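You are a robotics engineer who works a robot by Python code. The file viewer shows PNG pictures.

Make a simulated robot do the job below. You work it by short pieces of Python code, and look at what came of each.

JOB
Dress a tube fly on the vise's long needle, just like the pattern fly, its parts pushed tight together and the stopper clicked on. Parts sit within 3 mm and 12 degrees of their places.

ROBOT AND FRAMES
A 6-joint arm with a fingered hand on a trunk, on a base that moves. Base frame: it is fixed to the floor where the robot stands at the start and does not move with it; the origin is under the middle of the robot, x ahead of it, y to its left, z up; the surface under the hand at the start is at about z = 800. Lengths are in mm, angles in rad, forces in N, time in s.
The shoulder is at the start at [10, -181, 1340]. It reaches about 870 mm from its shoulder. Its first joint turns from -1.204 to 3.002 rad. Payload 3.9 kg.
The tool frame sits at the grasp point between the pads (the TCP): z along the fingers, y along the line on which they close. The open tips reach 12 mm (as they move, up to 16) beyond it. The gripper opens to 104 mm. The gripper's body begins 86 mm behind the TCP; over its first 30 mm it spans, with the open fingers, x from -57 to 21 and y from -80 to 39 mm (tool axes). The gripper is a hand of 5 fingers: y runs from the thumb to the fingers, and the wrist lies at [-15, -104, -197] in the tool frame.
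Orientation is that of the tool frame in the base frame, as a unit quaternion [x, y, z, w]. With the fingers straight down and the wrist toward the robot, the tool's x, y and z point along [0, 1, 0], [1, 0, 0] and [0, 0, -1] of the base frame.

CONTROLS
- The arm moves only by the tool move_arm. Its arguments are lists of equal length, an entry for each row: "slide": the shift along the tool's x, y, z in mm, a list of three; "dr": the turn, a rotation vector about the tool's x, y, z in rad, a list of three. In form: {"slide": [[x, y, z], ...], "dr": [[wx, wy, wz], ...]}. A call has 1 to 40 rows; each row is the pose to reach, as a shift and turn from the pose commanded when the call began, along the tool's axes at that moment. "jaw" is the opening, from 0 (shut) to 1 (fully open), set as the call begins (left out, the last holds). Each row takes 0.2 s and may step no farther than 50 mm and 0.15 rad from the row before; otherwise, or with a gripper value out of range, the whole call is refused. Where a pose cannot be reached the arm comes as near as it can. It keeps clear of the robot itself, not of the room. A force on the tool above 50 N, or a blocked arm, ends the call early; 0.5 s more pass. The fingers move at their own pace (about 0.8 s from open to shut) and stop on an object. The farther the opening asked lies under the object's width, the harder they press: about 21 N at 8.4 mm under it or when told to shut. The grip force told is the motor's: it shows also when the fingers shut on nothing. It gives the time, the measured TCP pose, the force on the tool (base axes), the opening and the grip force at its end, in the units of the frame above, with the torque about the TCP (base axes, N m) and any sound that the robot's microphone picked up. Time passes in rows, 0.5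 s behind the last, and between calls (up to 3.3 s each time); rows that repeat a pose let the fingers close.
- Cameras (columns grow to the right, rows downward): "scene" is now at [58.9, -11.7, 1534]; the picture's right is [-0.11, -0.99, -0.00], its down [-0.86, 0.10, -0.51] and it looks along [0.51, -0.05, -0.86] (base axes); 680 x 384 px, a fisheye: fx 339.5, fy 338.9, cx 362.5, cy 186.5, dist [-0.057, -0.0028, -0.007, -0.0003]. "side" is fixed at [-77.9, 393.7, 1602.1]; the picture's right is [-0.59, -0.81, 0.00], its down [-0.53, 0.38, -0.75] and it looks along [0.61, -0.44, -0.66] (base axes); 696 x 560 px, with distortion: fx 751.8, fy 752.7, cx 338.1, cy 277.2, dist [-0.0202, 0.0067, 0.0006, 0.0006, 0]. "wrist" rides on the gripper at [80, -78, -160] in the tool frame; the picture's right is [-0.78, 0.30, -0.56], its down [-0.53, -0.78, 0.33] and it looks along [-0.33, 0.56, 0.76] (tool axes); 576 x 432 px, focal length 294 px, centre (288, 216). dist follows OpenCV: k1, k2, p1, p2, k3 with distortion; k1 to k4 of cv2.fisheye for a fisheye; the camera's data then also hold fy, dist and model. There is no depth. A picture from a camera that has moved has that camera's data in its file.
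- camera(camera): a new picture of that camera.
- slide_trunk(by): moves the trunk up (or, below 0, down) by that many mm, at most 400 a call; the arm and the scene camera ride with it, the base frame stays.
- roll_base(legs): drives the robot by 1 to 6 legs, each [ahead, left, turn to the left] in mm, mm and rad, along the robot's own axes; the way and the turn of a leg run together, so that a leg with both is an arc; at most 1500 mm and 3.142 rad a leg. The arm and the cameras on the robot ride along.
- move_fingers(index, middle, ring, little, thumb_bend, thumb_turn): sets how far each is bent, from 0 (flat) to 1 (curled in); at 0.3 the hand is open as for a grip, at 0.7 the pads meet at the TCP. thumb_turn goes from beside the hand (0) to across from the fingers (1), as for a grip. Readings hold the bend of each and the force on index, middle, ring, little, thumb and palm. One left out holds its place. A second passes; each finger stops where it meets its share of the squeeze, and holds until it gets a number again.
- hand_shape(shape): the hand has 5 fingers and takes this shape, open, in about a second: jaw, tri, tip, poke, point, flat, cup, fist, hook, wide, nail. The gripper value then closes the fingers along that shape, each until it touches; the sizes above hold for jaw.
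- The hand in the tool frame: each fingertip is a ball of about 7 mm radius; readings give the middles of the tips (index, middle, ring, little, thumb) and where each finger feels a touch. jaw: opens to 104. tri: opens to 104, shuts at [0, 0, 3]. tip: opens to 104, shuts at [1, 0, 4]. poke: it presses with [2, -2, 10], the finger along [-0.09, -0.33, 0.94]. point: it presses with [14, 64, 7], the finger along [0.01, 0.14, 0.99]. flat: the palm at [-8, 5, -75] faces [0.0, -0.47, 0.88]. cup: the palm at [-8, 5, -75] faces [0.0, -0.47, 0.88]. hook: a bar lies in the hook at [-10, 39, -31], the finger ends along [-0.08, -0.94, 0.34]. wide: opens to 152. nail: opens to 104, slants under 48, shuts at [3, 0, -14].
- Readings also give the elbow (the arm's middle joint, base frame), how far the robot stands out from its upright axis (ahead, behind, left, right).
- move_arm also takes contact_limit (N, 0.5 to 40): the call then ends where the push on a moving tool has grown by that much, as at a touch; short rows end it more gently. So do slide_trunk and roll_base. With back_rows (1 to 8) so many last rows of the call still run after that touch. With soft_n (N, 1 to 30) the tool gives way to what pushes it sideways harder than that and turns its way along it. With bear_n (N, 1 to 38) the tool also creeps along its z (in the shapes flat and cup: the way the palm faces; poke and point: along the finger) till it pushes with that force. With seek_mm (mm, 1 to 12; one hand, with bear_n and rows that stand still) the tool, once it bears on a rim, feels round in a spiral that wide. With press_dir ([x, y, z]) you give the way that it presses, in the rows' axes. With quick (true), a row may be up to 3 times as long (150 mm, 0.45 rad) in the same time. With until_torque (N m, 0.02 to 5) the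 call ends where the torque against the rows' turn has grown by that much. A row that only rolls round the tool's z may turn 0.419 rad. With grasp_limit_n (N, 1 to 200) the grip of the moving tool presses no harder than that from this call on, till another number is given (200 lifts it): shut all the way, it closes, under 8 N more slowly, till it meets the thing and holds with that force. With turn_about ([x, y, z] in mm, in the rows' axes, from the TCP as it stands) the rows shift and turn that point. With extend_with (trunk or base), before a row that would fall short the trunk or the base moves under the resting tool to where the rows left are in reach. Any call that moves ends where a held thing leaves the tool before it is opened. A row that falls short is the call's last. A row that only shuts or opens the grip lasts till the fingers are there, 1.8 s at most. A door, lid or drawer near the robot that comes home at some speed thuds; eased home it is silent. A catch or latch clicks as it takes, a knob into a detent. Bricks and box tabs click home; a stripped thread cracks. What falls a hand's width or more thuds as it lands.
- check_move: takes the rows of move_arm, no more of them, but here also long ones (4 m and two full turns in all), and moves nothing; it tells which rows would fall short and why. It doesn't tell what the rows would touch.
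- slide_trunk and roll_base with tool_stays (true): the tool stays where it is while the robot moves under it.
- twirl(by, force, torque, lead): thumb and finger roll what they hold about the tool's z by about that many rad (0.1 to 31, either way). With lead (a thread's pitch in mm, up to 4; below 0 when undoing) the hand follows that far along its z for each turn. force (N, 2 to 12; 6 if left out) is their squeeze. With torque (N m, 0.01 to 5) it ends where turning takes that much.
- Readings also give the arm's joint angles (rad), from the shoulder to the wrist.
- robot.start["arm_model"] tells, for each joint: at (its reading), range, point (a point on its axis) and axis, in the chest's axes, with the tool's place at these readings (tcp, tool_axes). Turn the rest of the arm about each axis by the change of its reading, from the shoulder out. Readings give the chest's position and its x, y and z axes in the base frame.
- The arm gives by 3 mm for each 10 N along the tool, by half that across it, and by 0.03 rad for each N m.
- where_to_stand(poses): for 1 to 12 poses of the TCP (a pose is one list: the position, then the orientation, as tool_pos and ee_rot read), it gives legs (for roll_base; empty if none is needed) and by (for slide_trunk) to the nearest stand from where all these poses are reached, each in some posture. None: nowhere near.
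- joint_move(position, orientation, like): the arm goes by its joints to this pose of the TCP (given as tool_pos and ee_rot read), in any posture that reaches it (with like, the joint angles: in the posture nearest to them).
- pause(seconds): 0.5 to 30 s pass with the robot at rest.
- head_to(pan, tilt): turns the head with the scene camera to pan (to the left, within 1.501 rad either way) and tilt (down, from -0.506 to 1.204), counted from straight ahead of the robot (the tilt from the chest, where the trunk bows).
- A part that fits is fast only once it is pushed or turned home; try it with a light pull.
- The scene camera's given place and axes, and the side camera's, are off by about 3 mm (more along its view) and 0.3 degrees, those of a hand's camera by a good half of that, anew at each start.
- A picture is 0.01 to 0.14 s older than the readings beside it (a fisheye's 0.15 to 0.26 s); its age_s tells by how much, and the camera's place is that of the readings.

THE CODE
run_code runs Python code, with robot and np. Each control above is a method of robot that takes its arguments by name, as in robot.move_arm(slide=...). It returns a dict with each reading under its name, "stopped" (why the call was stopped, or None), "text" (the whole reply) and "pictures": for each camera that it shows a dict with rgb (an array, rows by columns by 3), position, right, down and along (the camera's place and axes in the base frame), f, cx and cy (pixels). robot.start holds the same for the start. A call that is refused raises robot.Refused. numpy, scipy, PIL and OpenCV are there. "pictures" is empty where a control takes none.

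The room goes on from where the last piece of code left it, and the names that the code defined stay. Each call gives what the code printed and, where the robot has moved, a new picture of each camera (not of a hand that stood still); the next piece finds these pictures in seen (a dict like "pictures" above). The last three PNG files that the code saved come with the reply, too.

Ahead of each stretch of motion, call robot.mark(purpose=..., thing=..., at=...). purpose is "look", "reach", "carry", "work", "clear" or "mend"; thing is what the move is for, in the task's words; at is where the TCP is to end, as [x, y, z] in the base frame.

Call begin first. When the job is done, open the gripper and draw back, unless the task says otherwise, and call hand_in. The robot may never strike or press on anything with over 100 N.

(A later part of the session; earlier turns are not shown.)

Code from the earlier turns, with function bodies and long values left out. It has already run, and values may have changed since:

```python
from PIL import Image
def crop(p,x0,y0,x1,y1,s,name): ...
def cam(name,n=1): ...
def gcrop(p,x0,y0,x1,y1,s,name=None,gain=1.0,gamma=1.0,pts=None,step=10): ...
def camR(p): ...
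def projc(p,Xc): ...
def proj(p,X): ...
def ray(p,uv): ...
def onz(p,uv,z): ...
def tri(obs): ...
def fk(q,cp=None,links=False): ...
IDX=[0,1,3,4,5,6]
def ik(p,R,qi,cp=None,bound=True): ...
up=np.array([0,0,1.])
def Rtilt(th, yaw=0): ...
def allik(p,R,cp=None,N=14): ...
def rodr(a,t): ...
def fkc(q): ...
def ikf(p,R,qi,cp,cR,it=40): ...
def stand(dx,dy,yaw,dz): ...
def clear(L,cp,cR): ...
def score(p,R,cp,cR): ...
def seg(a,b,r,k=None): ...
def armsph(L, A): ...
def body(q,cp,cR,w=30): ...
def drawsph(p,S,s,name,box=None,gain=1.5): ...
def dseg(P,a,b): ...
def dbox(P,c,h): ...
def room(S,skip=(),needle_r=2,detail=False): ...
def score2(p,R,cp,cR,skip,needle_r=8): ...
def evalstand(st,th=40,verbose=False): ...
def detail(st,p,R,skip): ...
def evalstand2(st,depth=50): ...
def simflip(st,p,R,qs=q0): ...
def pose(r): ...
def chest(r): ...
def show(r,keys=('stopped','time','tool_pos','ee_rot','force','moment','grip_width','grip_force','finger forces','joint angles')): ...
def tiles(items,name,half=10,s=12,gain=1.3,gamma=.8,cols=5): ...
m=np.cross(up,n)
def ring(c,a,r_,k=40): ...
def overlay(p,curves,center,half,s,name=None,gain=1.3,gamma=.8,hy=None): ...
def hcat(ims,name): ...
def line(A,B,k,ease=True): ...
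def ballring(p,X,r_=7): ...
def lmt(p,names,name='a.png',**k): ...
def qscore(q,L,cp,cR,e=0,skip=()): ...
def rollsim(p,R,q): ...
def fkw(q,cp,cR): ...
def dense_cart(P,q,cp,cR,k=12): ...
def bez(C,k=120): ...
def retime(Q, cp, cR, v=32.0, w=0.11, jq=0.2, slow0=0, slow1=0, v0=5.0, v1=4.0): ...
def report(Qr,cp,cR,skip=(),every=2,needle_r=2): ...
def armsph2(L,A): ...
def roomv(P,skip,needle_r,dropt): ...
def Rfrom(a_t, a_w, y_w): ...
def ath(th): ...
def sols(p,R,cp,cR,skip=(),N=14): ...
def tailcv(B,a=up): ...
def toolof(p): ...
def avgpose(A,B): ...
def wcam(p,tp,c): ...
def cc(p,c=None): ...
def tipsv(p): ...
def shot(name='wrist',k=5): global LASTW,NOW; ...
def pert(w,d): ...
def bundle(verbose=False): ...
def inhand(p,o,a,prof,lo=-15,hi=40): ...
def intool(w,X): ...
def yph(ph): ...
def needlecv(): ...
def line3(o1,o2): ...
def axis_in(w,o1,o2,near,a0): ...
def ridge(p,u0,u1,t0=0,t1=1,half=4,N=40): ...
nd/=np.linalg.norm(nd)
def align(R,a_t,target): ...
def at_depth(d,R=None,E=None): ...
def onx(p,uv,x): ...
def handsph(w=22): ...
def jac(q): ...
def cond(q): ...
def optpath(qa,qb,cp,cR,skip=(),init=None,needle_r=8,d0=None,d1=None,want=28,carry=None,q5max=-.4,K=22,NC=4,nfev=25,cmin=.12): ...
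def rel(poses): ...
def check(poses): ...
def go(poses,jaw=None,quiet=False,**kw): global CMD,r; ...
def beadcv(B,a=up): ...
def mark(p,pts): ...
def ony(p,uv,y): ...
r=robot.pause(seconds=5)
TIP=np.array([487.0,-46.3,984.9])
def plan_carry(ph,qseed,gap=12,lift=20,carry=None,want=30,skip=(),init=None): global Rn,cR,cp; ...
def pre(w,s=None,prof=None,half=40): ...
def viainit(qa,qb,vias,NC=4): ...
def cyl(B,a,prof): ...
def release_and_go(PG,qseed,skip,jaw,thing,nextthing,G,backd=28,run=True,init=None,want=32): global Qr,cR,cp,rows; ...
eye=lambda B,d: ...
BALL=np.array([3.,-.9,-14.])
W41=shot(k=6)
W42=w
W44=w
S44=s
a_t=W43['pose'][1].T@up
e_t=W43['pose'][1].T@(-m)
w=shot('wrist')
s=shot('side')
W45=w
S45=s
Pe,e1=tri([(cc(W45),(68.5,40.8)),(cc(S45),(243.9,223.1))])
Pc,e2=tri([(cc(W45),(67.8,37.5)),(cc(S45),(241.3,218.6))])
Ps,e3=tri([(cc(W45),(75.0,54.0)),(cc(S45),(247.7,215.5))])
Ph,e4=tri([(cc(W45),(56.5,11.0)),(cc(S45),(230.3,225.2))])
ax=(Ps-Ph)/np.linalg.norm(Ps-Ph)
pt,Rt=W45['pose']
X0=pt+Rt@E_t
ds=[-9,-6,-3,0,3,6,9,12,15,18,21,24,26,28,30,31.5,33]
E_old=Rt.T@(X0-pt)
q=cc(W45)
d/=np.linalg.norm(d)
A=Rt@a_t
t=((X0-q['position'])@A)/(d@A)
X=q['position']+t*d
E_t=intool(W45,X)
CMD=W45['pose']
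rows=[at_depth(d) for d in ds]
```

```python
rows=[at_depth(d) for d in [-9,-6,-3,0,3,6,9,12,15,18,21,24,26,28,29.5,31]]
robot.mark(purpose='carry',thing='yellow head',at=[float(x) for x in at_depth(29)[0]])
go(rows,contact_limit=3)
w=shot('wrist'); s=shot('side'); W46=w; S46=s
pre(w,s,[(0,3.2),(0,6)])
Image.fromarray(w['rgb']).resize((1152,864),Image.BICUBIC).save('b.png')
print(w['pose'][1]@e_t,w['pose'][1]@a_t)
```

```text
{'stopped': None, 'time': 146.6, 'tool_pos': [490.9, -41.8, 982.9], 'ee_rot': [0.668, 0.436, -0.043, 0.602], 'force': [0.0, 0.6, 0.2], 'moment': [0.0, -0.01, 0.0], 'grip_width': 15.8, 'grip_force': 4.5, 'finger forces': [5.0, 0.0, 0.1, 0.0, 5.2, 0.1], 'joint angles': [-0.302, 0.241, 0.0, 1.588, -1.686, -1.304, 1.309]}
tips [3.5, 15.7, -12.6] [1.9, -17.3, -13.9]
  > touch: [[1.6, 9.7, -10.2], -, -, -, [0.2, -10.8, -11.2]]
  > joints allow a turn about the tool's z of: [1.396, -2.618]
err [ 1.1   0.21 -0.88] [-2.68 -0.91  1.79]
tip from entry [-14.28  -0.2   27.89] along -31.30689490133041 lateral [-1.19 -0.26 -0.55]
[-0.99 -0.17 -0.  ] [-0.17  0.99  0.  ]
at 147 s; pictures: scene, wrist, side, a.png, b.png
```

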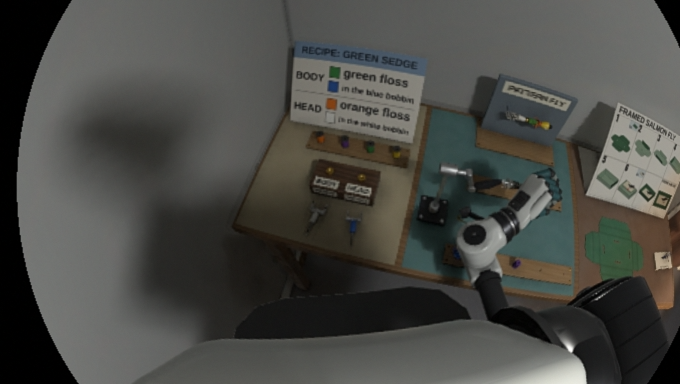

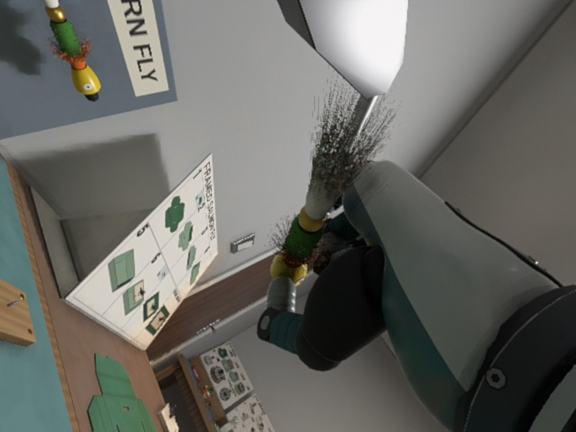

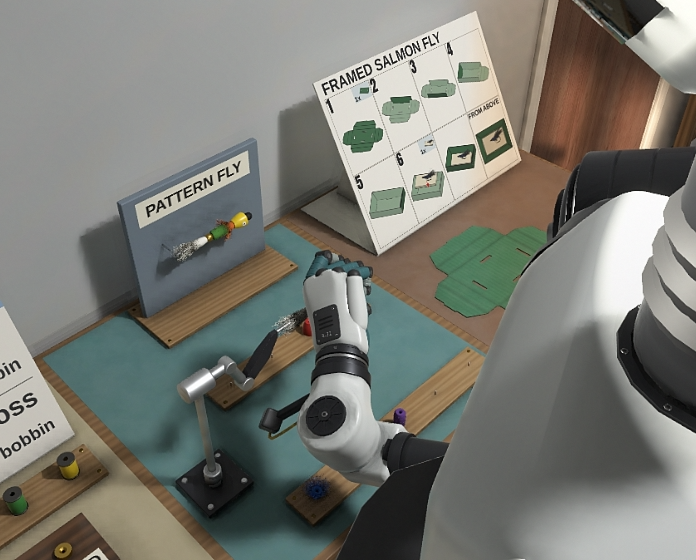

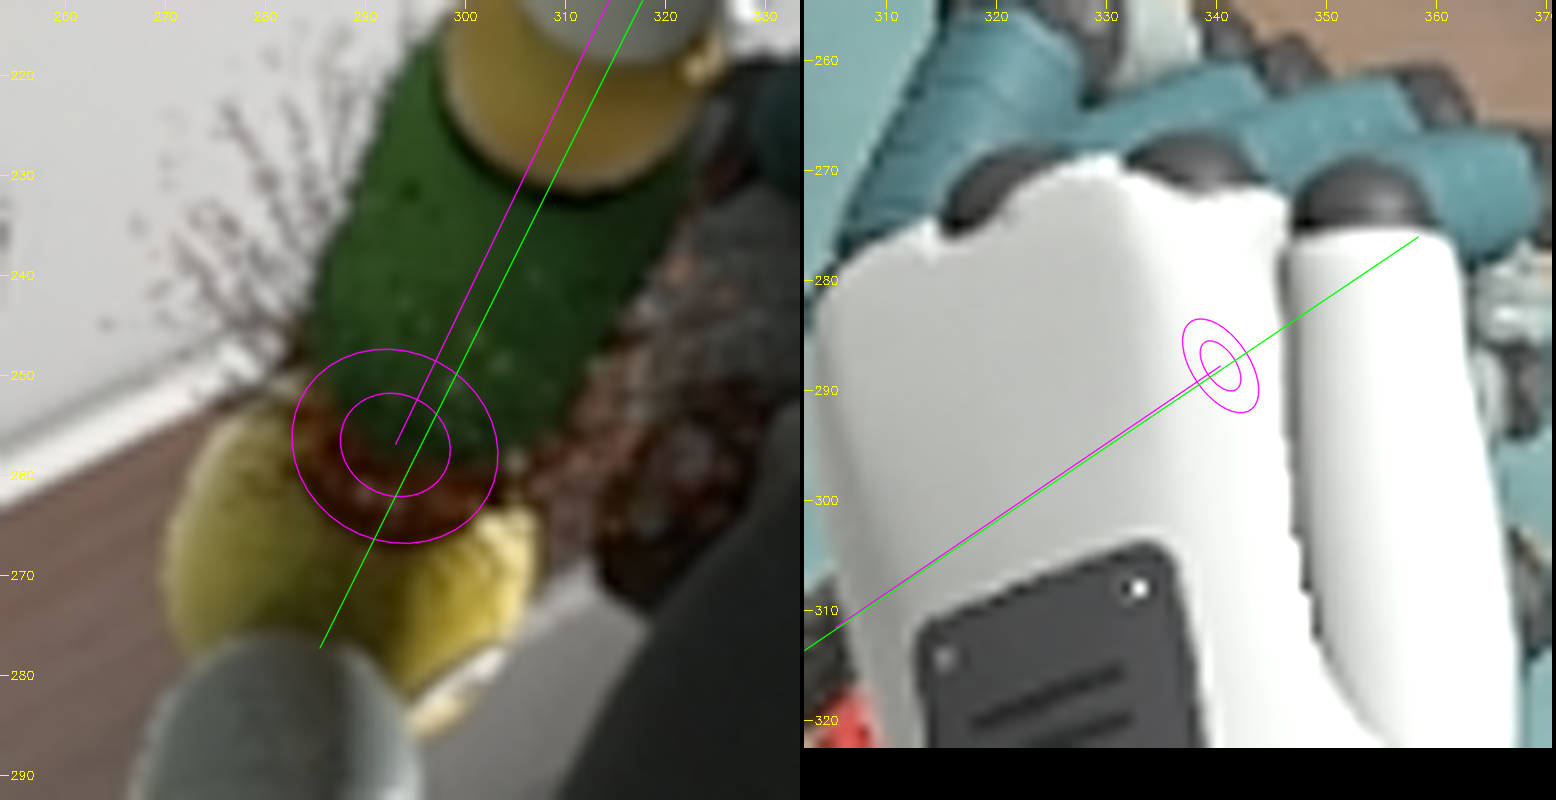

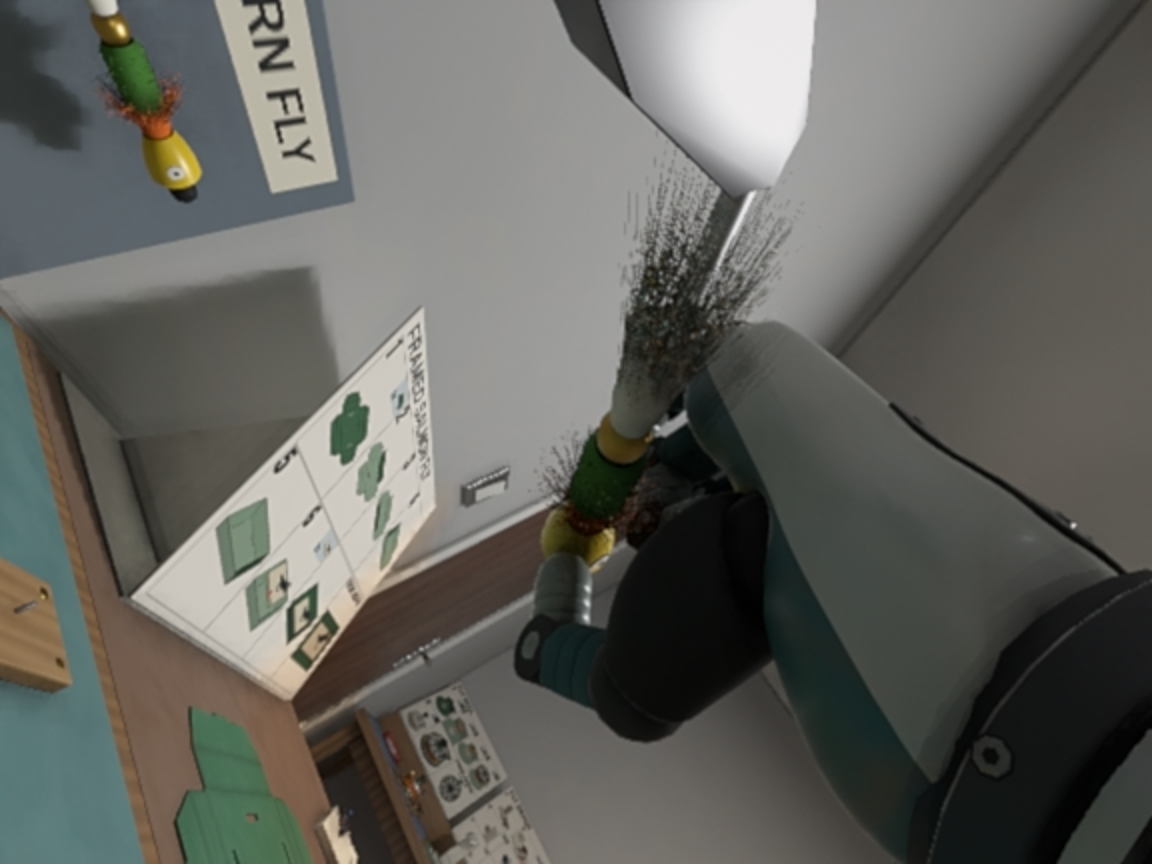

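```python
CMD=W46['pose']
rows=[at_depth(d) for d in np.arange(32,38.1,.75)]
robot.mark(purpose='work',thing='yellow head',at=[float(x) for x in at_depth(34)[0]])
go(rows,contact_limit=2.5)
w=shot('wrist'); s=shot('side'); W47=w; S47=s
pre(w,None,[(0,3.2),(0,6)])
hcat([overlay(W46,[],(305,235),55,7,gain=1.8),overlay(W47,[],(305,235),55,7,gain=1.8)],'b.png')
print(w['pose'][1]@e_t,w['pose'][1]@a_t)
```

```text
{'stopped': "stopped in row 6: the force on the tool changed by as much as was asked; the commanded pose now lies on the row's line, as far along as the tool got", 'time': 148.4, 'tool_pos': [488.5, -40.4, 984.1], 'ee_rot': [0.67, 0.434, -0.045, 0.601], 'force': [0.8, -1.1, -1.5], 'moment': [-0.03, 0.01, 0.0], 'grip_width': 15.7, 'grip_force': 4.6, 'finger forces': [5.3, 0.0, 0.1, 0.0, 5.9, 0.1], 'joint angles': [-0.298, 0.234, 0.0, 1.59, -1.688, -1.309, 1.3]}
tips [3.5, 15.7, -12.6] [1.9, -17.3, -13.9]
  > touch: [[-0.1, 9.7, -9.4], -, -, -, [-0.1, -11.1, -9.7]]
  > joints allow a turn about the tool's z of: [1.396, -2.618]
  > stopped in row 6: the force on the tool changed by as much as was asked; the commanded pose now lies on the row's line, as far along as the tool got
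err [-0.14 -5.3   0.28] [-0.85  0.06 -5.11]
tip from entry [-12.84   0.64  30.5 ] along -33.07399531334726 lateral [0.99 0.58 0.45]
[-0.99 -0.16 -0.  ] [-0.16  0.99  0.  ]
at 148 s; pictures: scene, wrist, side, a.png, b.png
```

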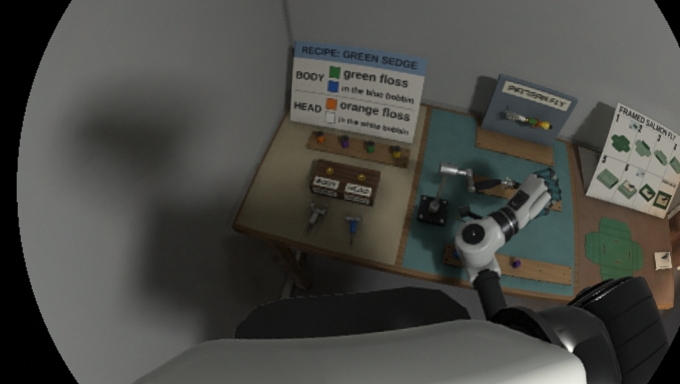

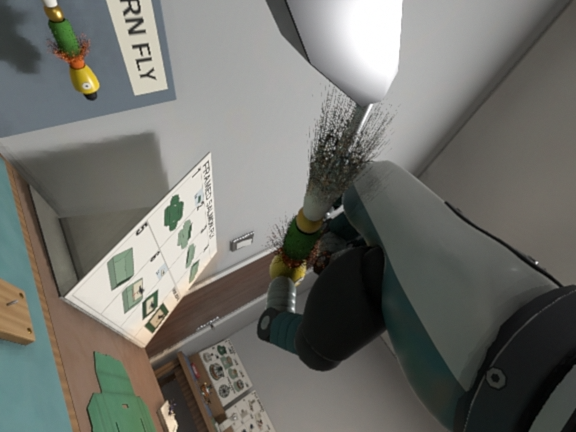

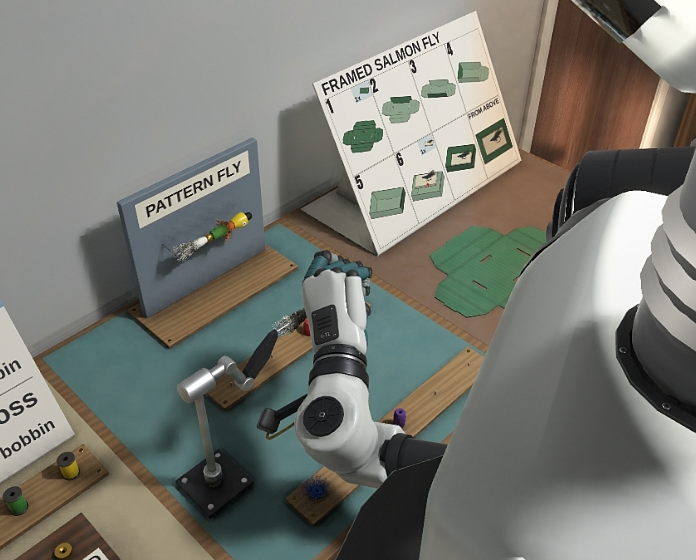

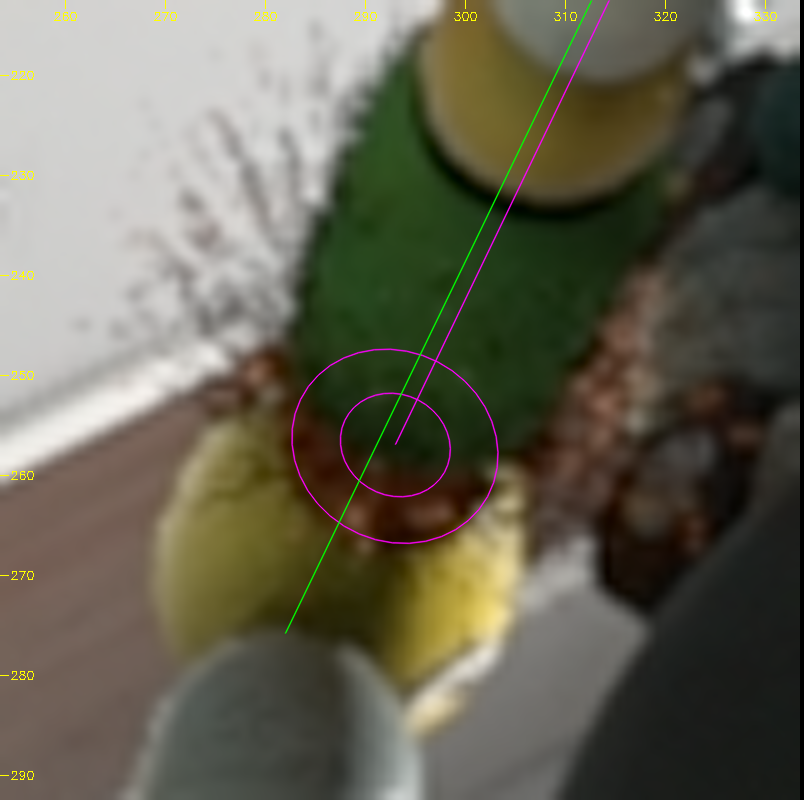

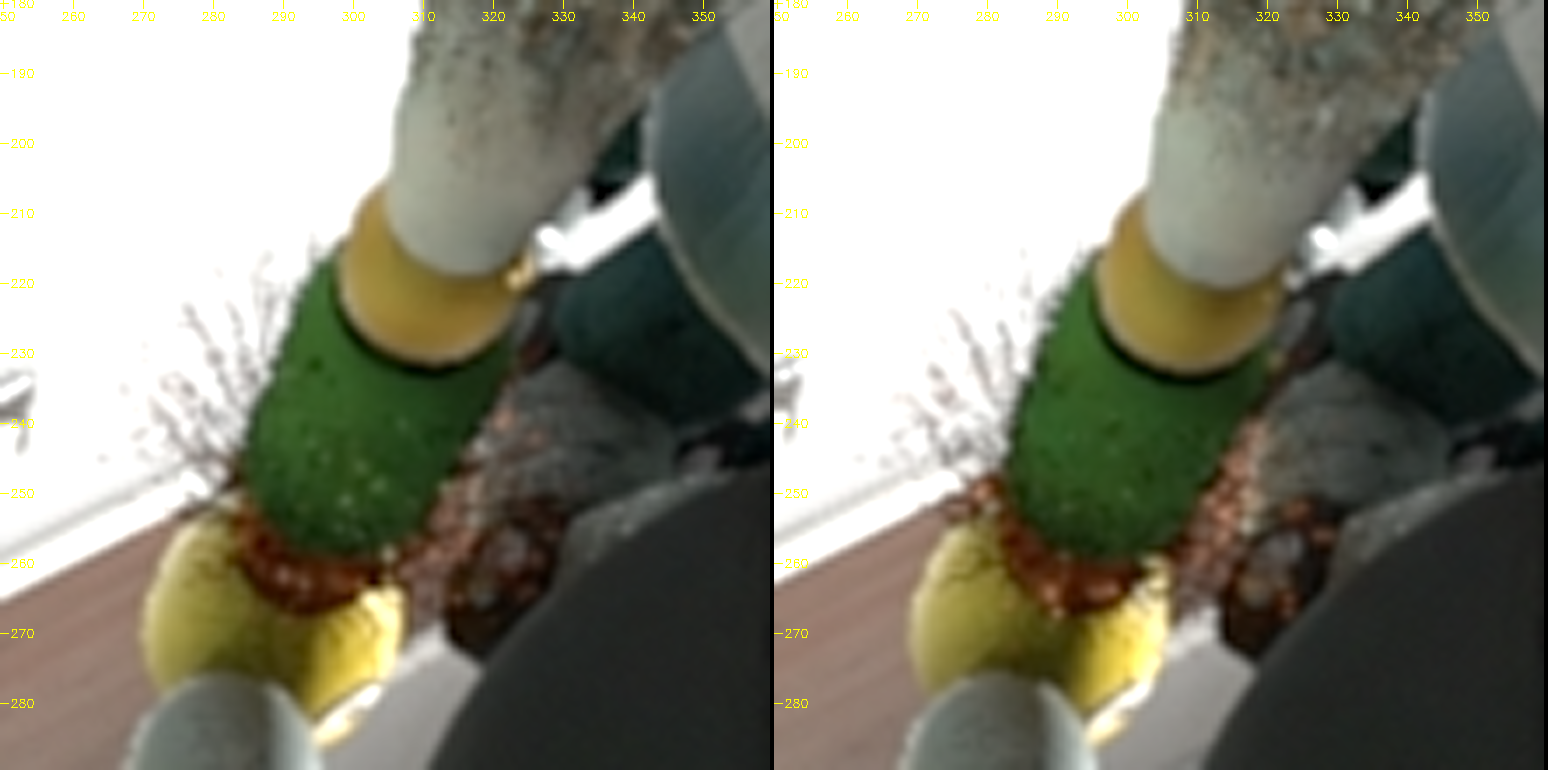

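```python
def stackcv(off=np.zeros(3)):
    O=TIP+off
    return [(ring(O-nd*d_,nd,r_),c_) for d_,r_,c_ in ((77.5,4.6,0),(72.3,5.8,1),(67,5.5,2),(42,6.3,3),(39,5.5,3),(29,6,0),(14,11,1))]
hcat([overlay(W46,stackcv(),(302,240),50,8,gain=1.6),overlay(W47,stackcv(),(302,240),50,8,gain=1.6)],'b.png')
hcat([overlay(W46,[],(75,55),52,8,gain=1.2),overlay(W47,[],(335,160),75,5,gain=1.2)],'a.png')
```

```text
at 148 s; pictures: b.png, a.png
```

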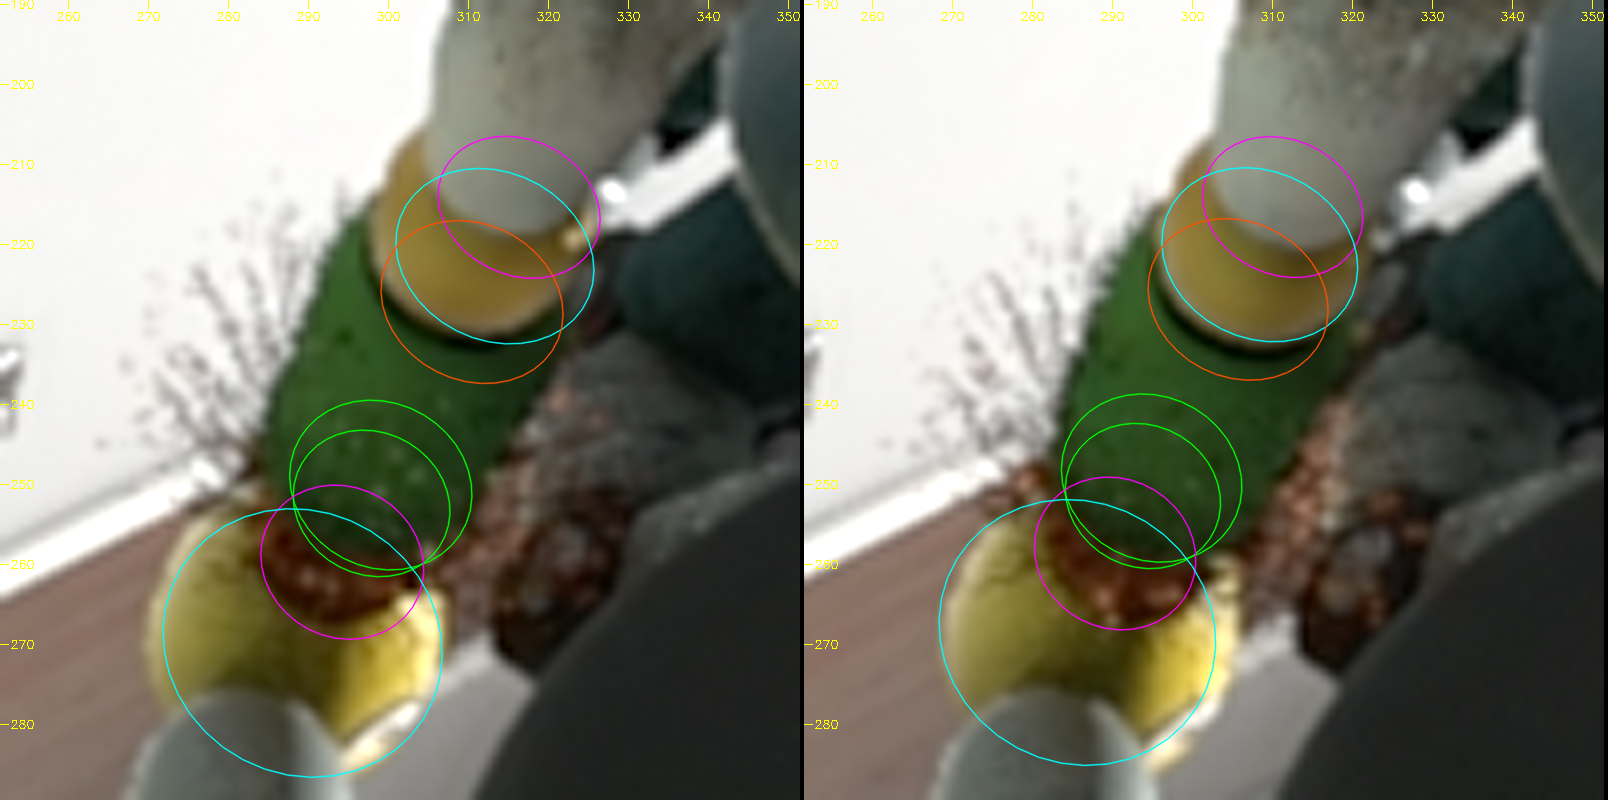

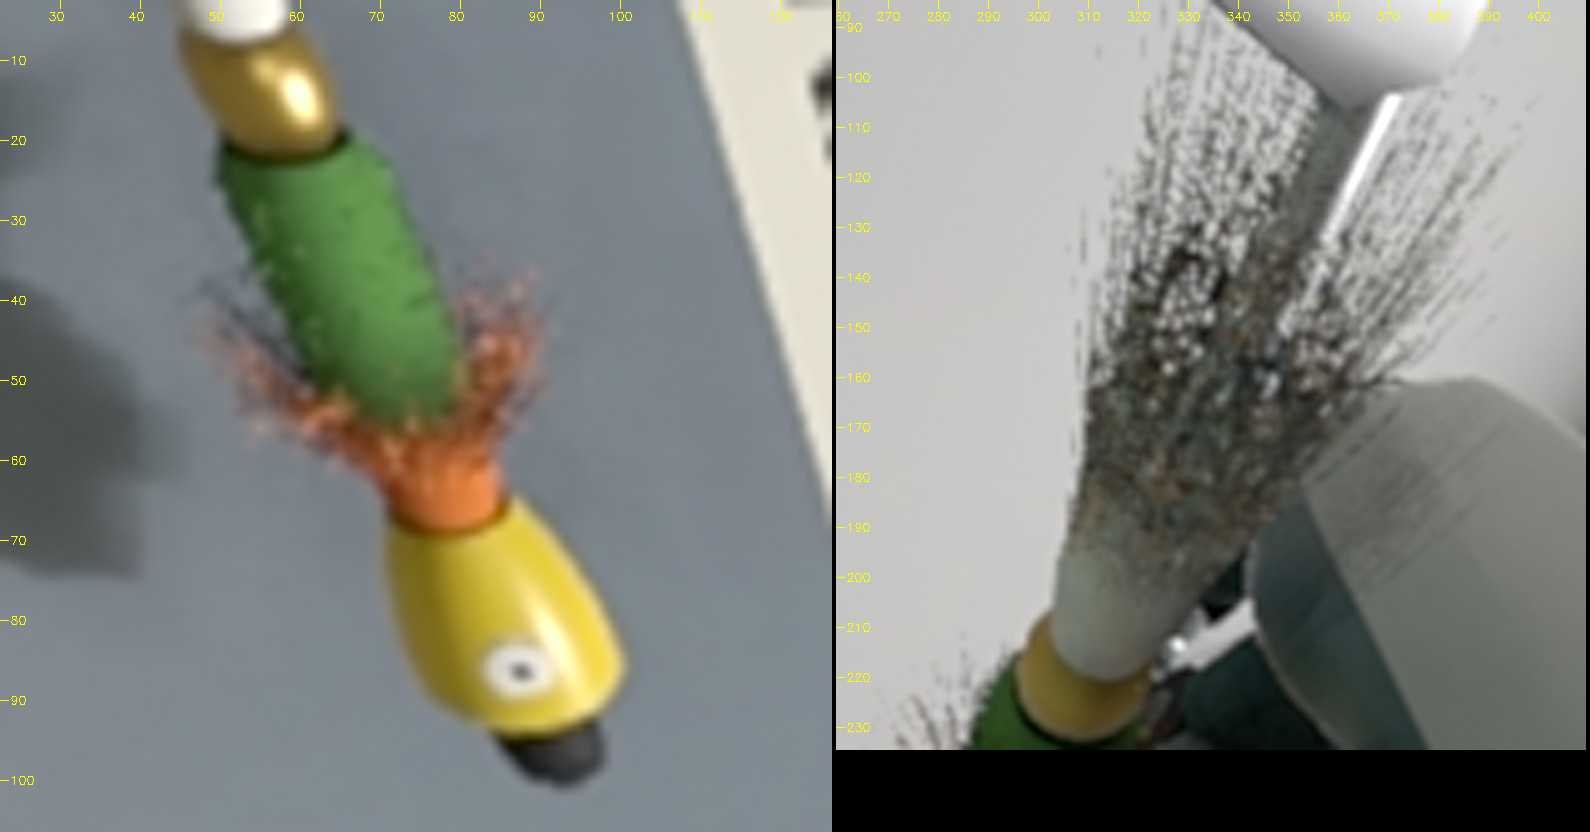

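```python
CMD=W47['pose']
rows=[at_depth(d) for d in (33.6,34.2,34.8,35.4,36,36,36)]
robot.mark(purpose='work',thing='yellow head',at=[float(x) for x in at_depth(35)[0]])
go(rows,contact_limit=4)
w=shot('wrist'); s=shot('side'); W48=w; S48=s
pre(w,None,[(0,3.2),(0,6)])
hcat([overlay(W47,stackcv(),(302,240),50,8,gain=1.6),overlay(W48,stackcv(),(302,240),50,8,gain=1.6)],'a.png')
print(w['pose'][1]@e_t,w['pose'][1]@a_t)
```

```text
{'stopped': None, 'time': 150.0, 'tool_pos': [487.7, -38.8, 984.1], 'ee_rot': [0.669, 0.436, -0.042, 0.601], 'force': [0.9, -1.8, 0.6], 'moment': [-0.02, 0.03, 0.01], 'grip_width': 15.8, 'grip_force': 4.8, 'finger forces': [4.2, 0.1, 0.0, 0.0, 4.0, 0.1], 'joint angles': [-0.298, 0.23, 0.0, 1.59, -1.695, -1.3, 1.304]}
tips [3.5, 15.7, -12.6] [1.9, -17.3, -13.9]
  > mean force: [0.61, -1.54, -0.13]
  > touch: [[0.5, 9.6, -8.9], -, -, -, [-1.5, -11.0, -10.5]]
  > joints allow a turn about the tool's z of: [1.396, -2.618]
err [-1.27 -1.72  0.29] [ 0.73 -1.46  2.04]
tip from entry [-13.56   0.48  31.42] along -34.21081988476628 lateral [0.75 0.42 0.35]
[-0.99 -0.17 -0.  ] [-0.17  0.99  0.01]
at 151 s; pictures: scene, wrist, side, a.png
```

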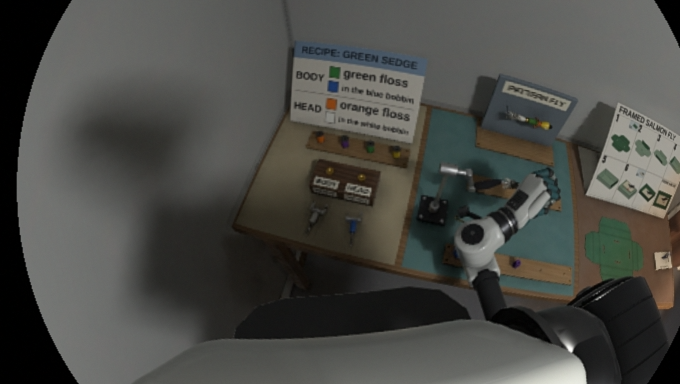

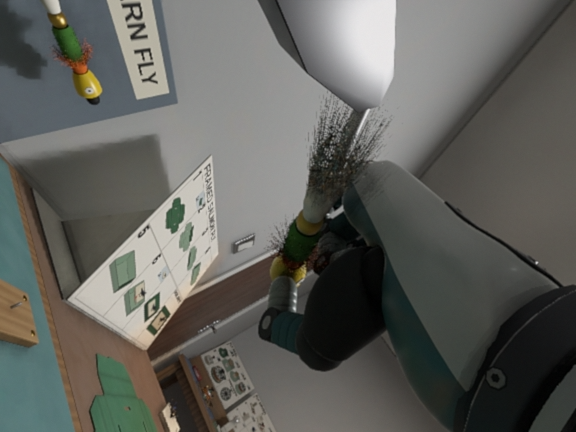

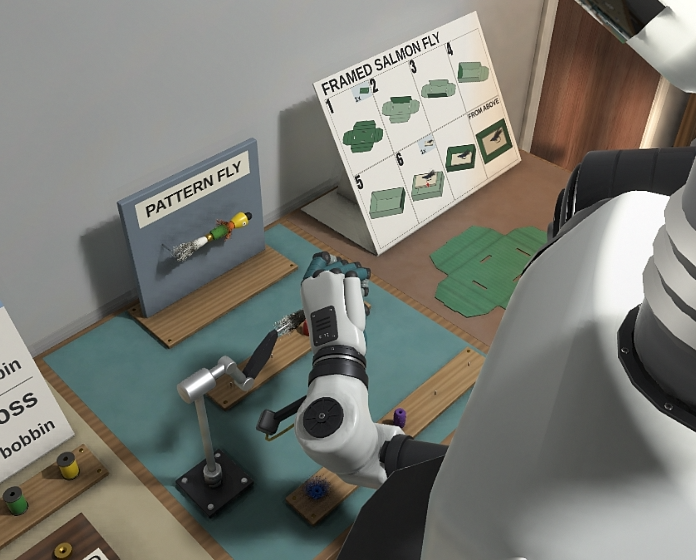

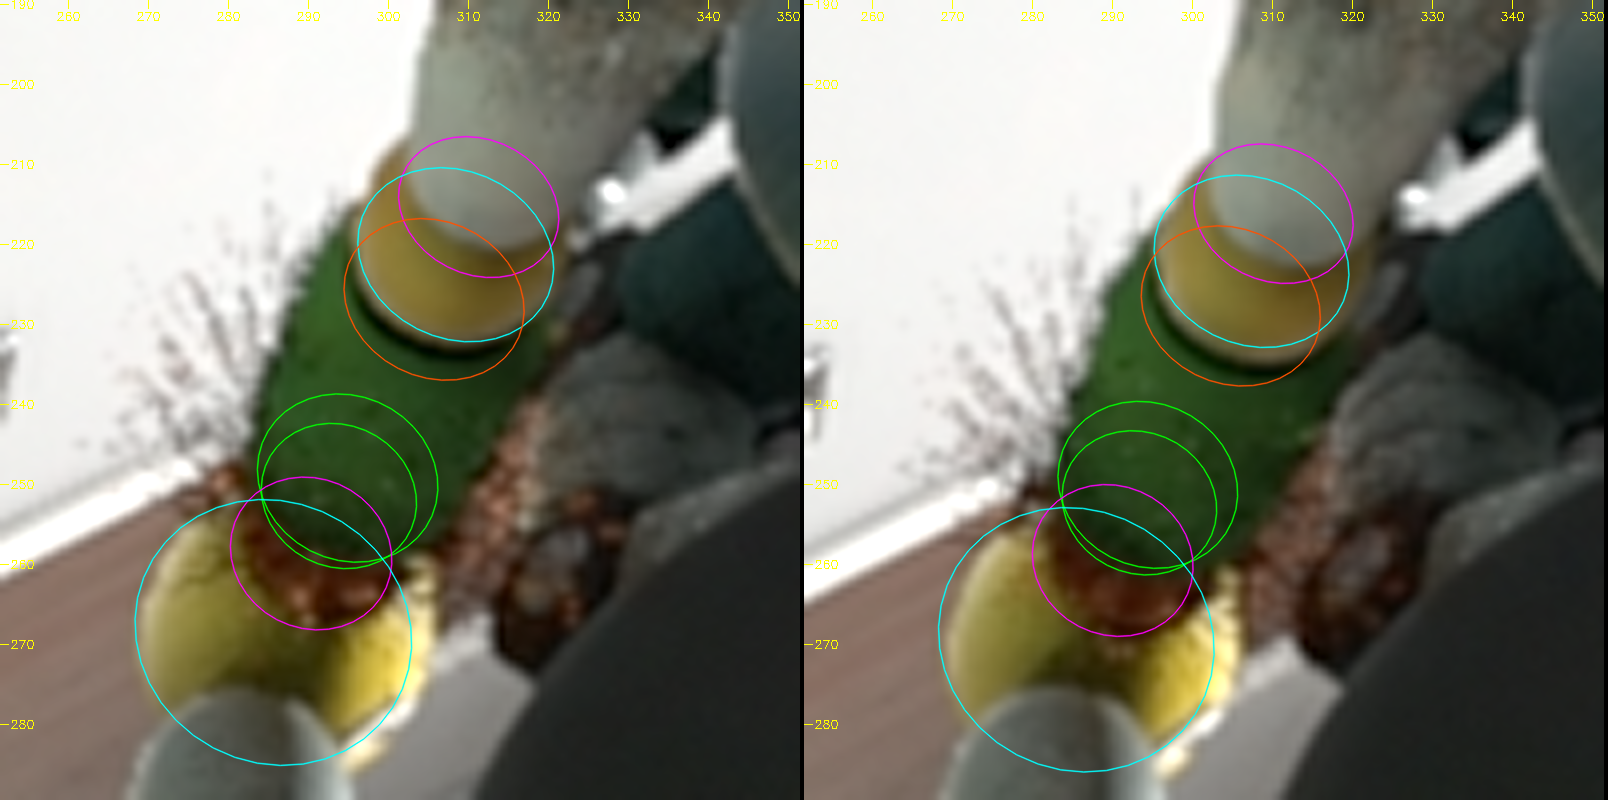

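```python
cp,cR=chest(r)
res=[]
for th in (-20,-10,0,12,25):
    for ph in range(-180,180,15):
        R=Rfrom(ath(th),nd,yph(ph)); Es=BALL-ath(th)*8.5
        P=TIP-R@Es
        for sc,q in sols(P,R,cp,cR,skip=('needle',),N=6)[:1]:
            _,e,mg,L=ikf(P,R,q,cp,cR); H,Ar=body(q,cp,cR,12); a=room(Ar,(),8,detail=True); h=room(H,('needle',),8,detail=True)
            print(th,ph,sc,q[IDX].round(2),'mg',round(mg,2),'cond',round(cond(q),2),'torso',round(clear(L,cp,cR)),'arm',min(a,key=a.get),min(a.values()),'hand',min(h,key=h.get),min(h.values()))
```

```text
-20 -105 -0.08 [ 0.29  0.97  0.91  1.79 -2.08  1.36] mg -0.08 cond -0.14 torso 465 arm needle 114.6 hand board 78.5
-20 -90 0.22 [ 0.04  1.11  1.13  1.99 -1.78  1.21] mg 0.22 cond -0.17 torso 478 arm needle 114.6 hand board 103.4
-20 -75 0.56 [-0.21  1.26  1.28  2.2  -1.44  0.97] mg 0.56 cond -0.15 torso 494 arm needle 114.6 hand parts 130.2
-20 -60 0.33 [-0.49  1.44  1.35  2.53 -1.12  0.61] mg 0.33 cond -0.11 torso 507 arm needle 114.6 hand parts 130.9
-20 -45 0.06 [-1.09  1.83  1.23 -2.78 -1.01 -0.21] mg 0.06 cond 0.05 torso 511 arm needle 114.6 hand parts 135.5
-20 -15 0.16 [-0.92  1.58  1.27 -2.71 -0.94 -0.76] mg 0.16 cond -0.05 torso 511 arm needle 114.6 hand vise 135.9
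-20 0 0.1 [-0.78  1.41  1.25 -2.77 -0.97 -0.97] mg 0.1 cond -0.12 torso 505 arm needle 114.6 hand vise 135.9
-20 15 0.04 [-0.64  1.27  1.19 -2.82 -1.06 -1.17] mg 0.04 cond -0.17 torso 494 arm needle 114.6 hand vise 135.8
-20 30 -0.03 [-0.5   1.13  1.08 -2.89 -1.21 -1.34] mg -0.03 cond -0.21 torso 478 arm needle 114.6 hand table 134.0
-20 45 -0.1 [-0.35  1.02  0.93 -2.96 -1.4  -1.5 ] mg -0.1 cond -0.21 torso 460 arm table 87.2 hand table 105.4
-20 60 -0.19 [-0.15  0.93  0.72 -3.05 -1.65 -1.63] mg -0.19 cond -0.17 torso 443 arm table 61.1 hand table 79.5
-20 75 -0.19 [ 0.18  0.84  0.3   3.05 -2.01 -1.76] mg -0.19 cond -0.04 torso 436 arm table 39.7 hand table 58.2
-10 -120 -0.09 [ 0.26  0.99  0.9   1.88 -2.1   1.68] mg -0.09 cond -0.14 torso 466 arm needle 114.8 hand board 97.0
-10 -105 0.19 [ 0.03  1.11  1.1   2.05 -1.82  1.5 ] mg 0.19 cond -0.17 torso 478 arm needle 114.8 hand board 106.7
-10 -90 0.5 [-0.2   1.24  1.24  2.24 -1.51  1.25] mg 0.5 cond -0.16 torso 493 arm needle 114.8 hand table 128.9
-10 -75 0.36 [-0.43  1.39  1.32  2.5  -1.22  0.92] mg 0.36 cond -0.13 torso 504 arm needle 114.8 hand parts 131.5
-10 -60 0.01 [-0.65  1.51  1.33  2.85 -1.02  0.48] mg 0.01 cond -0.09 torso 510 arm needle 114.8 hand parts 131.1
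-10 -45 -0.27 [-0.77  1.54  1.3  -3.13 -0.95  0.05] mg -0.27 cond -0.08 torso 510 arm needle 114.8 hand table 132.5
-10 -30 -0.13 [-0.76  1.47  1.28 -2.99 -0.95 -0.28] mg -0.13 cond -0.1 torso 508 arm needle 114.8 hand table 131.8
-10 -15 -0.1 [-0.68  1.36  1.24 -2.96 -0.99 -0.55] mg -0.1 cond -0.14 torso 501 arm needle 114.8 hand table 133.4
-10 0 -0.11 [-0.58  1.24  1.16 -2.97 -1.08 -0.78] mg -0.11 cond -0.18 torso 490 arm needle 114.8 hand table 135.6
-10 15 -0.15 [-0.45  1.12  1.05 -3.01 -1.22 -0.97] mg -0.15 cond -0.2 torso 476 arm table 114.2 hand table 132.8
-10 30 -0.2 [-0.3   1.02  0.9  -3.07 -1.41 -1.15] mg -0.2 cond -0.2 torso 459 arm table 87.7 hand table 106.6
-10 45 -0.28 [-0.11  0.93  0.69  3.14 -1.64 -1.31] mg -0.28 cond -0.16 torso 445 arm table 64.0 hand table 83.0
-10 60 -0.21 [ 0.28  0.84  0.19  2.91 -2.04 -1.47] mg -0.05 cond 0.01 torso 441 arm table 45.3 hand table 64.2
0 -135 -0.09 [ 0.22  1.01  0.94  1.95 -2.1   2.02] mg -0.09 cond -0.15 torso 469 arm needle 114.7 hand instr 103.7
0 -120 0.19 [-0.    1.13  1.13  2.11 -1.81  1.81] mg 0.19 cond -0.17 torso 481 arm needle 114.7 hand instr 120.3
0 -105 0.5 [-0.24  1.27  1.26  2.3  -1.51  1.55] mg 0.5 cond -0.16 torso 495 arm needle 114.7 hand table 129.6
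0 -90 0.3 [-0.48  1.41  1.33  2.56 -1.22  1.19] mg 0.3 cond -0.12 torso 506 arm needle 114.7 hand table 128.9
0 -75 -0.04 [-0.69  1.53  1.33  2.9  -1.04  0.76] mg -0.04 cond -0.08 torso 510 arm needle 114.7 hand table 131.2
0 -60 -0.12 [-1.27  1.87  1.18 -2.48 -1.15 -0.01] mg -0.12 cond 0.08 torso 511 arm needle 114.7 hand table 128.6
0 -45 -0.16 [-0.76  1.46  1.29 -3.02 -0.96  0.04] mg -0.16 cond -0.1 torso 507 arm needle 114.7 hand table 122.7
0 -30 -0.15 [-0.67  1.34  1.24 -3.01 -1.   -0.22] mg -0.15 cond -0.15 torso 500 arm needle 114.7 hand table 119.8
0 -15 -0.17 [-0.56  1.22  1.16 -3.03 -1.09 -0.44] mg -0.17 cond -0.19 torso 489 arm needle 114.7 hand table 120.1
0 0 -0.2 [-0.43  1.1   1.05 -3.07 -1.23 -0.64] mg -0.2 cond -0.21 torso 473 arm table 109.2 hand table 123.5
0 15 -0.26 [-0.27  1.    0.89 -3.12 -1.41 -0.82] mg -0.26 cond -0.2 torso 457 arm table 82.9 hand table 101.9
0 30 -0.22 [-0.08  0.91  0.66  3.08 -1.65 -0.99] mg -0.22 cond -0.15 torso 442 arm table 59.7 hand table 78.8
12 -150 -0.06 [ 0.18  1.05  1.03  2.01 -2.07  2.4 ] mg -0.06 cond -0.17 torso 473 arm needle 114.4 hand instr 116.3
12 -135 0.25 [-0.08  1.19  1.21  2.17 -1.75  2.17] mg 0.25 cond -0.17 torso 488 arm needle 114.4 hand instr 130.4
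12 -120 0.46 [-0.36  1.37  1.33  2.4  -1.41  1.86] mg 0.46 cond -0.13 torso 503 arm needle 114.4 hand table 135.5
12 -105 0.04 [-0.7   1.59  1.37  2.82 -1.11  1.38] mg 0.04 cond -0.06 torso 512 arm needle 114.3 hand table 130.7
12 -60 0.08 [-0.93  1.56  1.31 -2.78 -0.95  0.2 ] mg 0.08 cond -0.06 torso 511 arm needle 114.3 hand table 121.2
12 -45 -0.03 [-0.76  1.37  1.28 -2.9  -0.96  0.02] mg -0.03 cond -0.14 torso 502 arm needle 114.4 hand table 112.3
12 -30 -0.11 [-0.61  1.22  1.2  -2.97 -1.05 -0.17] mg -0.11 cond -0.19 torso 489 arm needle 114.4 hand table 107.0
12 -15 -0.17 [-0.46  1.09  1.07 -3.04 -1.2  -0.35] mg -0.17 cond -0.21 torso 471 arm table 100.7 hand table 105.7
12 0 -0.25 [-0.28  0.97  0.89 -3.11 -1.4  -0.52] mg -0.25 cond -0.2 torso 452 arm table 71.8 hand table 90.3
12 15 -0.21 [-0.06  0.88  0.63  3.07 -1.65 -0.67] mg -0.21 cond -0.14 torso 436 arm table 46.8 hand table 65.5
25 -165 -0.1 [ 0.2   1.04  1.09  1.95 -2.11  2.78] mg -0.1 cond -0.17 torso 473 arm needle 113.6 hand instr 132.1
25 -150 0.26 [-0.09  1.22  1.3   2.13 -1.75  2.56] mg 0.26 cond -0.17 torso 492 arm needle 113.6 hand vise 135.3
25 -135 0.39 [-0.48  1.5   1.43  2.47 -1.3   2.19] mg 0.39 cond -0.09 torso 510 arm needle 113.6 hand vise 135.4
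25 -60 0.15 [-1.01  1.52  1.35 -2.51 -0.93  0.1 ] mg 0.15 cond -0.07 torso 509 arm needle 113.6 hand table 114.7
25 -45 0.11 [-0.75  1.27  1.29 -2.76 -0.96  0.  ] mg 0.11 cond -0.17 torso 494 arm needle 113.6 hand table 103.0
25 -30 -0.03 [-0.56  1.1   1.16 -2.89 -1.1  -0.13] mg -0.03 cond -0.22 torso 474 arm table 99.9 hand table 95.6
25 -15 -0.13 [-0.37  0.97  0.97 -3.   -1.3  -0.26] mg -0.13 cond -0.22 torso 450 arm table 65.0 hand table 82.3
25 0 -0.24 [-0.14  0.86  0.71 -3.11 -1.57 -0.39] mg -0.24 cond -0.17 torso 430 arm table 34.7 hand table 52.4
at 151 s; pictures: none, as the robot has not moved
```

```python
ST=np.array([421.5,62.5,800.])
for th in (0,12,):
  for psi in range(-90,121,15):
    R=Rtilt(th,psi); P=ST+up*8.5-R@BALL
    for sc,q in sols(P,R,cp,cR,skip=('stop',),N=6)[:1]:
        _,e,mg,L=ikf(P,R,q,cp,cR); H,Ar=body(q,cp,cR,22); a=room(Ar,(),8,detail=True); h=room(H,('stop','table'),8,detail=True)
        print(th,psi,sc,q[IDX].round(2),'mg',round(mg,2),'cond',round(cond(q),2),'torso',round(clear(L,cp,cR)),'arm',min(a,key=a.get),min(a.values()),'hand',min(h,key=h.get),min(h.values()))
SP=[(0,5.5),(3,5.5),(8,5.3),(11,3.8),(13,0.5)]
hcat([overlay(p,cyl(ST,up,SP),ST+up*6,16,12,gain=2.2) for p in (W41,W42,W44)]+[overlay(S44,cyl(ST,up,SP),ST+up*6,16,12,gain=2.)],'a.png')
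hcat([overlay(p,[],ST+up*6,16,12,gain=2.6) for p in (W41,W42,W44)]+[overlay(S44,[],ST+up*6,16,12,gain=2.)],'b.png')
```

```text
0 -90 0.01 [-0.05 -0.01  1.55 -0.61 -1.73  1.9 ] mg 0.28 cond -0.48 torso 181 arm vise 6.6 hand vise -22.1
0 -75 -0.02 [-0.13 -0.01  1.63 -0.65 -1.57  1.69] mg 0.39 cond -0.47 torso 177 arm vise 31.5 hand vise -18.1
0 -60 0.01 [-0.21  0.01  1.7  -0.64 -1.41  1.49] mg 0.41 cond -0.44 torso 182 arm vise 47.3 hand vise -11.1
0 -45 0.12 [-0.29  0.05  1.76 -0.57 -1.25  1.29] mg 0.45 cond -0.42 torso 198 arm vise 60.5 hand vise 14.2
0 -30 0.28 [-0.35  0.11  1.82 -0.46 -1.1   1.07] mg 0.51 cond -0.4 torso 222 arm vise 70.6 hand parts 23.9
0 -15 0.48 [-0.41  0.19  1.86 -0.3  -0.97  0.85] mg 0.59 cond -0.4 torso 251 arm needle 76.7 hand parts 31.8
0 0 0.62 [-0.45  0.29  1.89 -0.09 -0.87  0.6 ] mg 0.62 cond -0.41 torso 282 arm needle 74.4 hand parts 41.5
0 15 0.6 [-0.47  0.4   1.91  0.16 -0.79  0.32] mg 0.6 cond -0.4 torso 314 arm needle 67.5 hand parts 52.1
0 30 0.6 [-0.47  0.51  1.91  0.45 -0.76  0.  ] mg 0.6 cond -0.36 torso 346 arm needle 56.7 hand parts 46.0
0 45 0.49 [-0.45  0.61  1.89  0.76 -0.77 -0.34] mg 0.62 cond -0.32 torso 374 arm needle 42.7 hand parts 41.3
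0 60 0.32 [-0.39  0.68  1.85  1.03 -0.86 -0.69] mg 0.66 cond -0.31 torso 389 arm needle 25.8 hand needle 30.1
0 75 0.07 [-0.31  0.71  1.78  1.22 -1.02 -1.01] mg 0.74 cond -0.33 torso 393 arm needle 0.5 hand needle 8.4
0 90 -0.2 [-0.2   0.68  1.69  1.29 -1.23 -1.28] mg 0.78 cond -0.35 torso 388 arm needle -25.8 hand needle -16.1
0 120 -0.23 [ 0.01  0.57  1.53  1.21 -1.66 -1.74] mg 0.34 cond -0.33 torso 362 arm needle -29.1 hand needle -26.3
12 -90 -0.09 [-0.15 -0.04  1.62 -0.71 -1.54  2.05] mg 0.36 cond -0.46 torso 166 arm vise 42.0 hand vise -24.2
12 -75 -0.04 [-0.24 -0.02  1.69 -0.69 -1.37  1.85] mg 0.39 cond -0.43 torso 175 arm vise 59.8 hand vise -13.7
12 -60 0.1 [-0.32  0.03  1.76 -0.62 -1.2   1.65] mg 0.43 cond -0.41 torso 195 arm parts 72.5 hand vise 9.9
12 -45 0.29 [-0.39  0.1   1.81 -0.5  -1.05  1.45] mg 0.5 cond -0.38 torso 224 arm parts 79.1 hand parts 20.3
12 -30 0.49 [-0.45  0.2   1.85 -0.33 -0.91  1.22] mg 0.6 cond -0.38 torso 254 arm parts 88.2 hand parts 25.4
12 -15 0.63 [-0.49  0.3   1.88 -0.11 -0.79  0.97] mg 0.63 cond -0.39 torso 287 arm parts 82.5 hand parts 33.0
12 0 0.56 [-0.5   0.42  1.89  0.16 -0.71  0.67] mg 0.62 cond -0.4 torso 322 arm parts 73.0 hand parts 42.5
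12 15 0.53 [-0.5   0.54  1.89  0.49 -0.68  0.33] mg 0.62 cond -0.34 torso 356 arm needle 62.8 hand parts 47.5
12 30 0.52 [-0.46  0.65  1.86  0.83 -0.7  -0.05] mg 0.65 cond -0.29 torso 383 arm needle 46.1 hand parts 41.1
12 45 0.32 [-0.39  0.71  1.81  1.12 -0.81 -0.42] mg 0.71 cond -0.29 torso 397 arm needle 25.6 hand needle 29.1
12 60 0.05 [-0.29  0.72  1.72  1.29 -1.   -0.74] mg 0.79 cond -0.33 torso 397 arm needle -0.9 hand needle 4.5
12 75 -0.24 [-0.17  0.69  1.62  1.34 -1.23 -1.  ] mg 0.77 cond -0.34 torso 389 arm needle -29.7 hand needle -25.9
12 105 -0.13 [ 0.06  0.56  1.44  1.21 -1.68 -1.45] mg 0.32 cond -0.32 torso 361 arm needle -19.0 hand needle -17.8
12 120 -0.05 [ 0.16  0.48  1.36  1.07 -1.87 -1.68] mg 0.14 cond -0.3 torso 346 arm needle -10.9 hand needle -17.0
at 151 s; pictures: a.png, b.png
```

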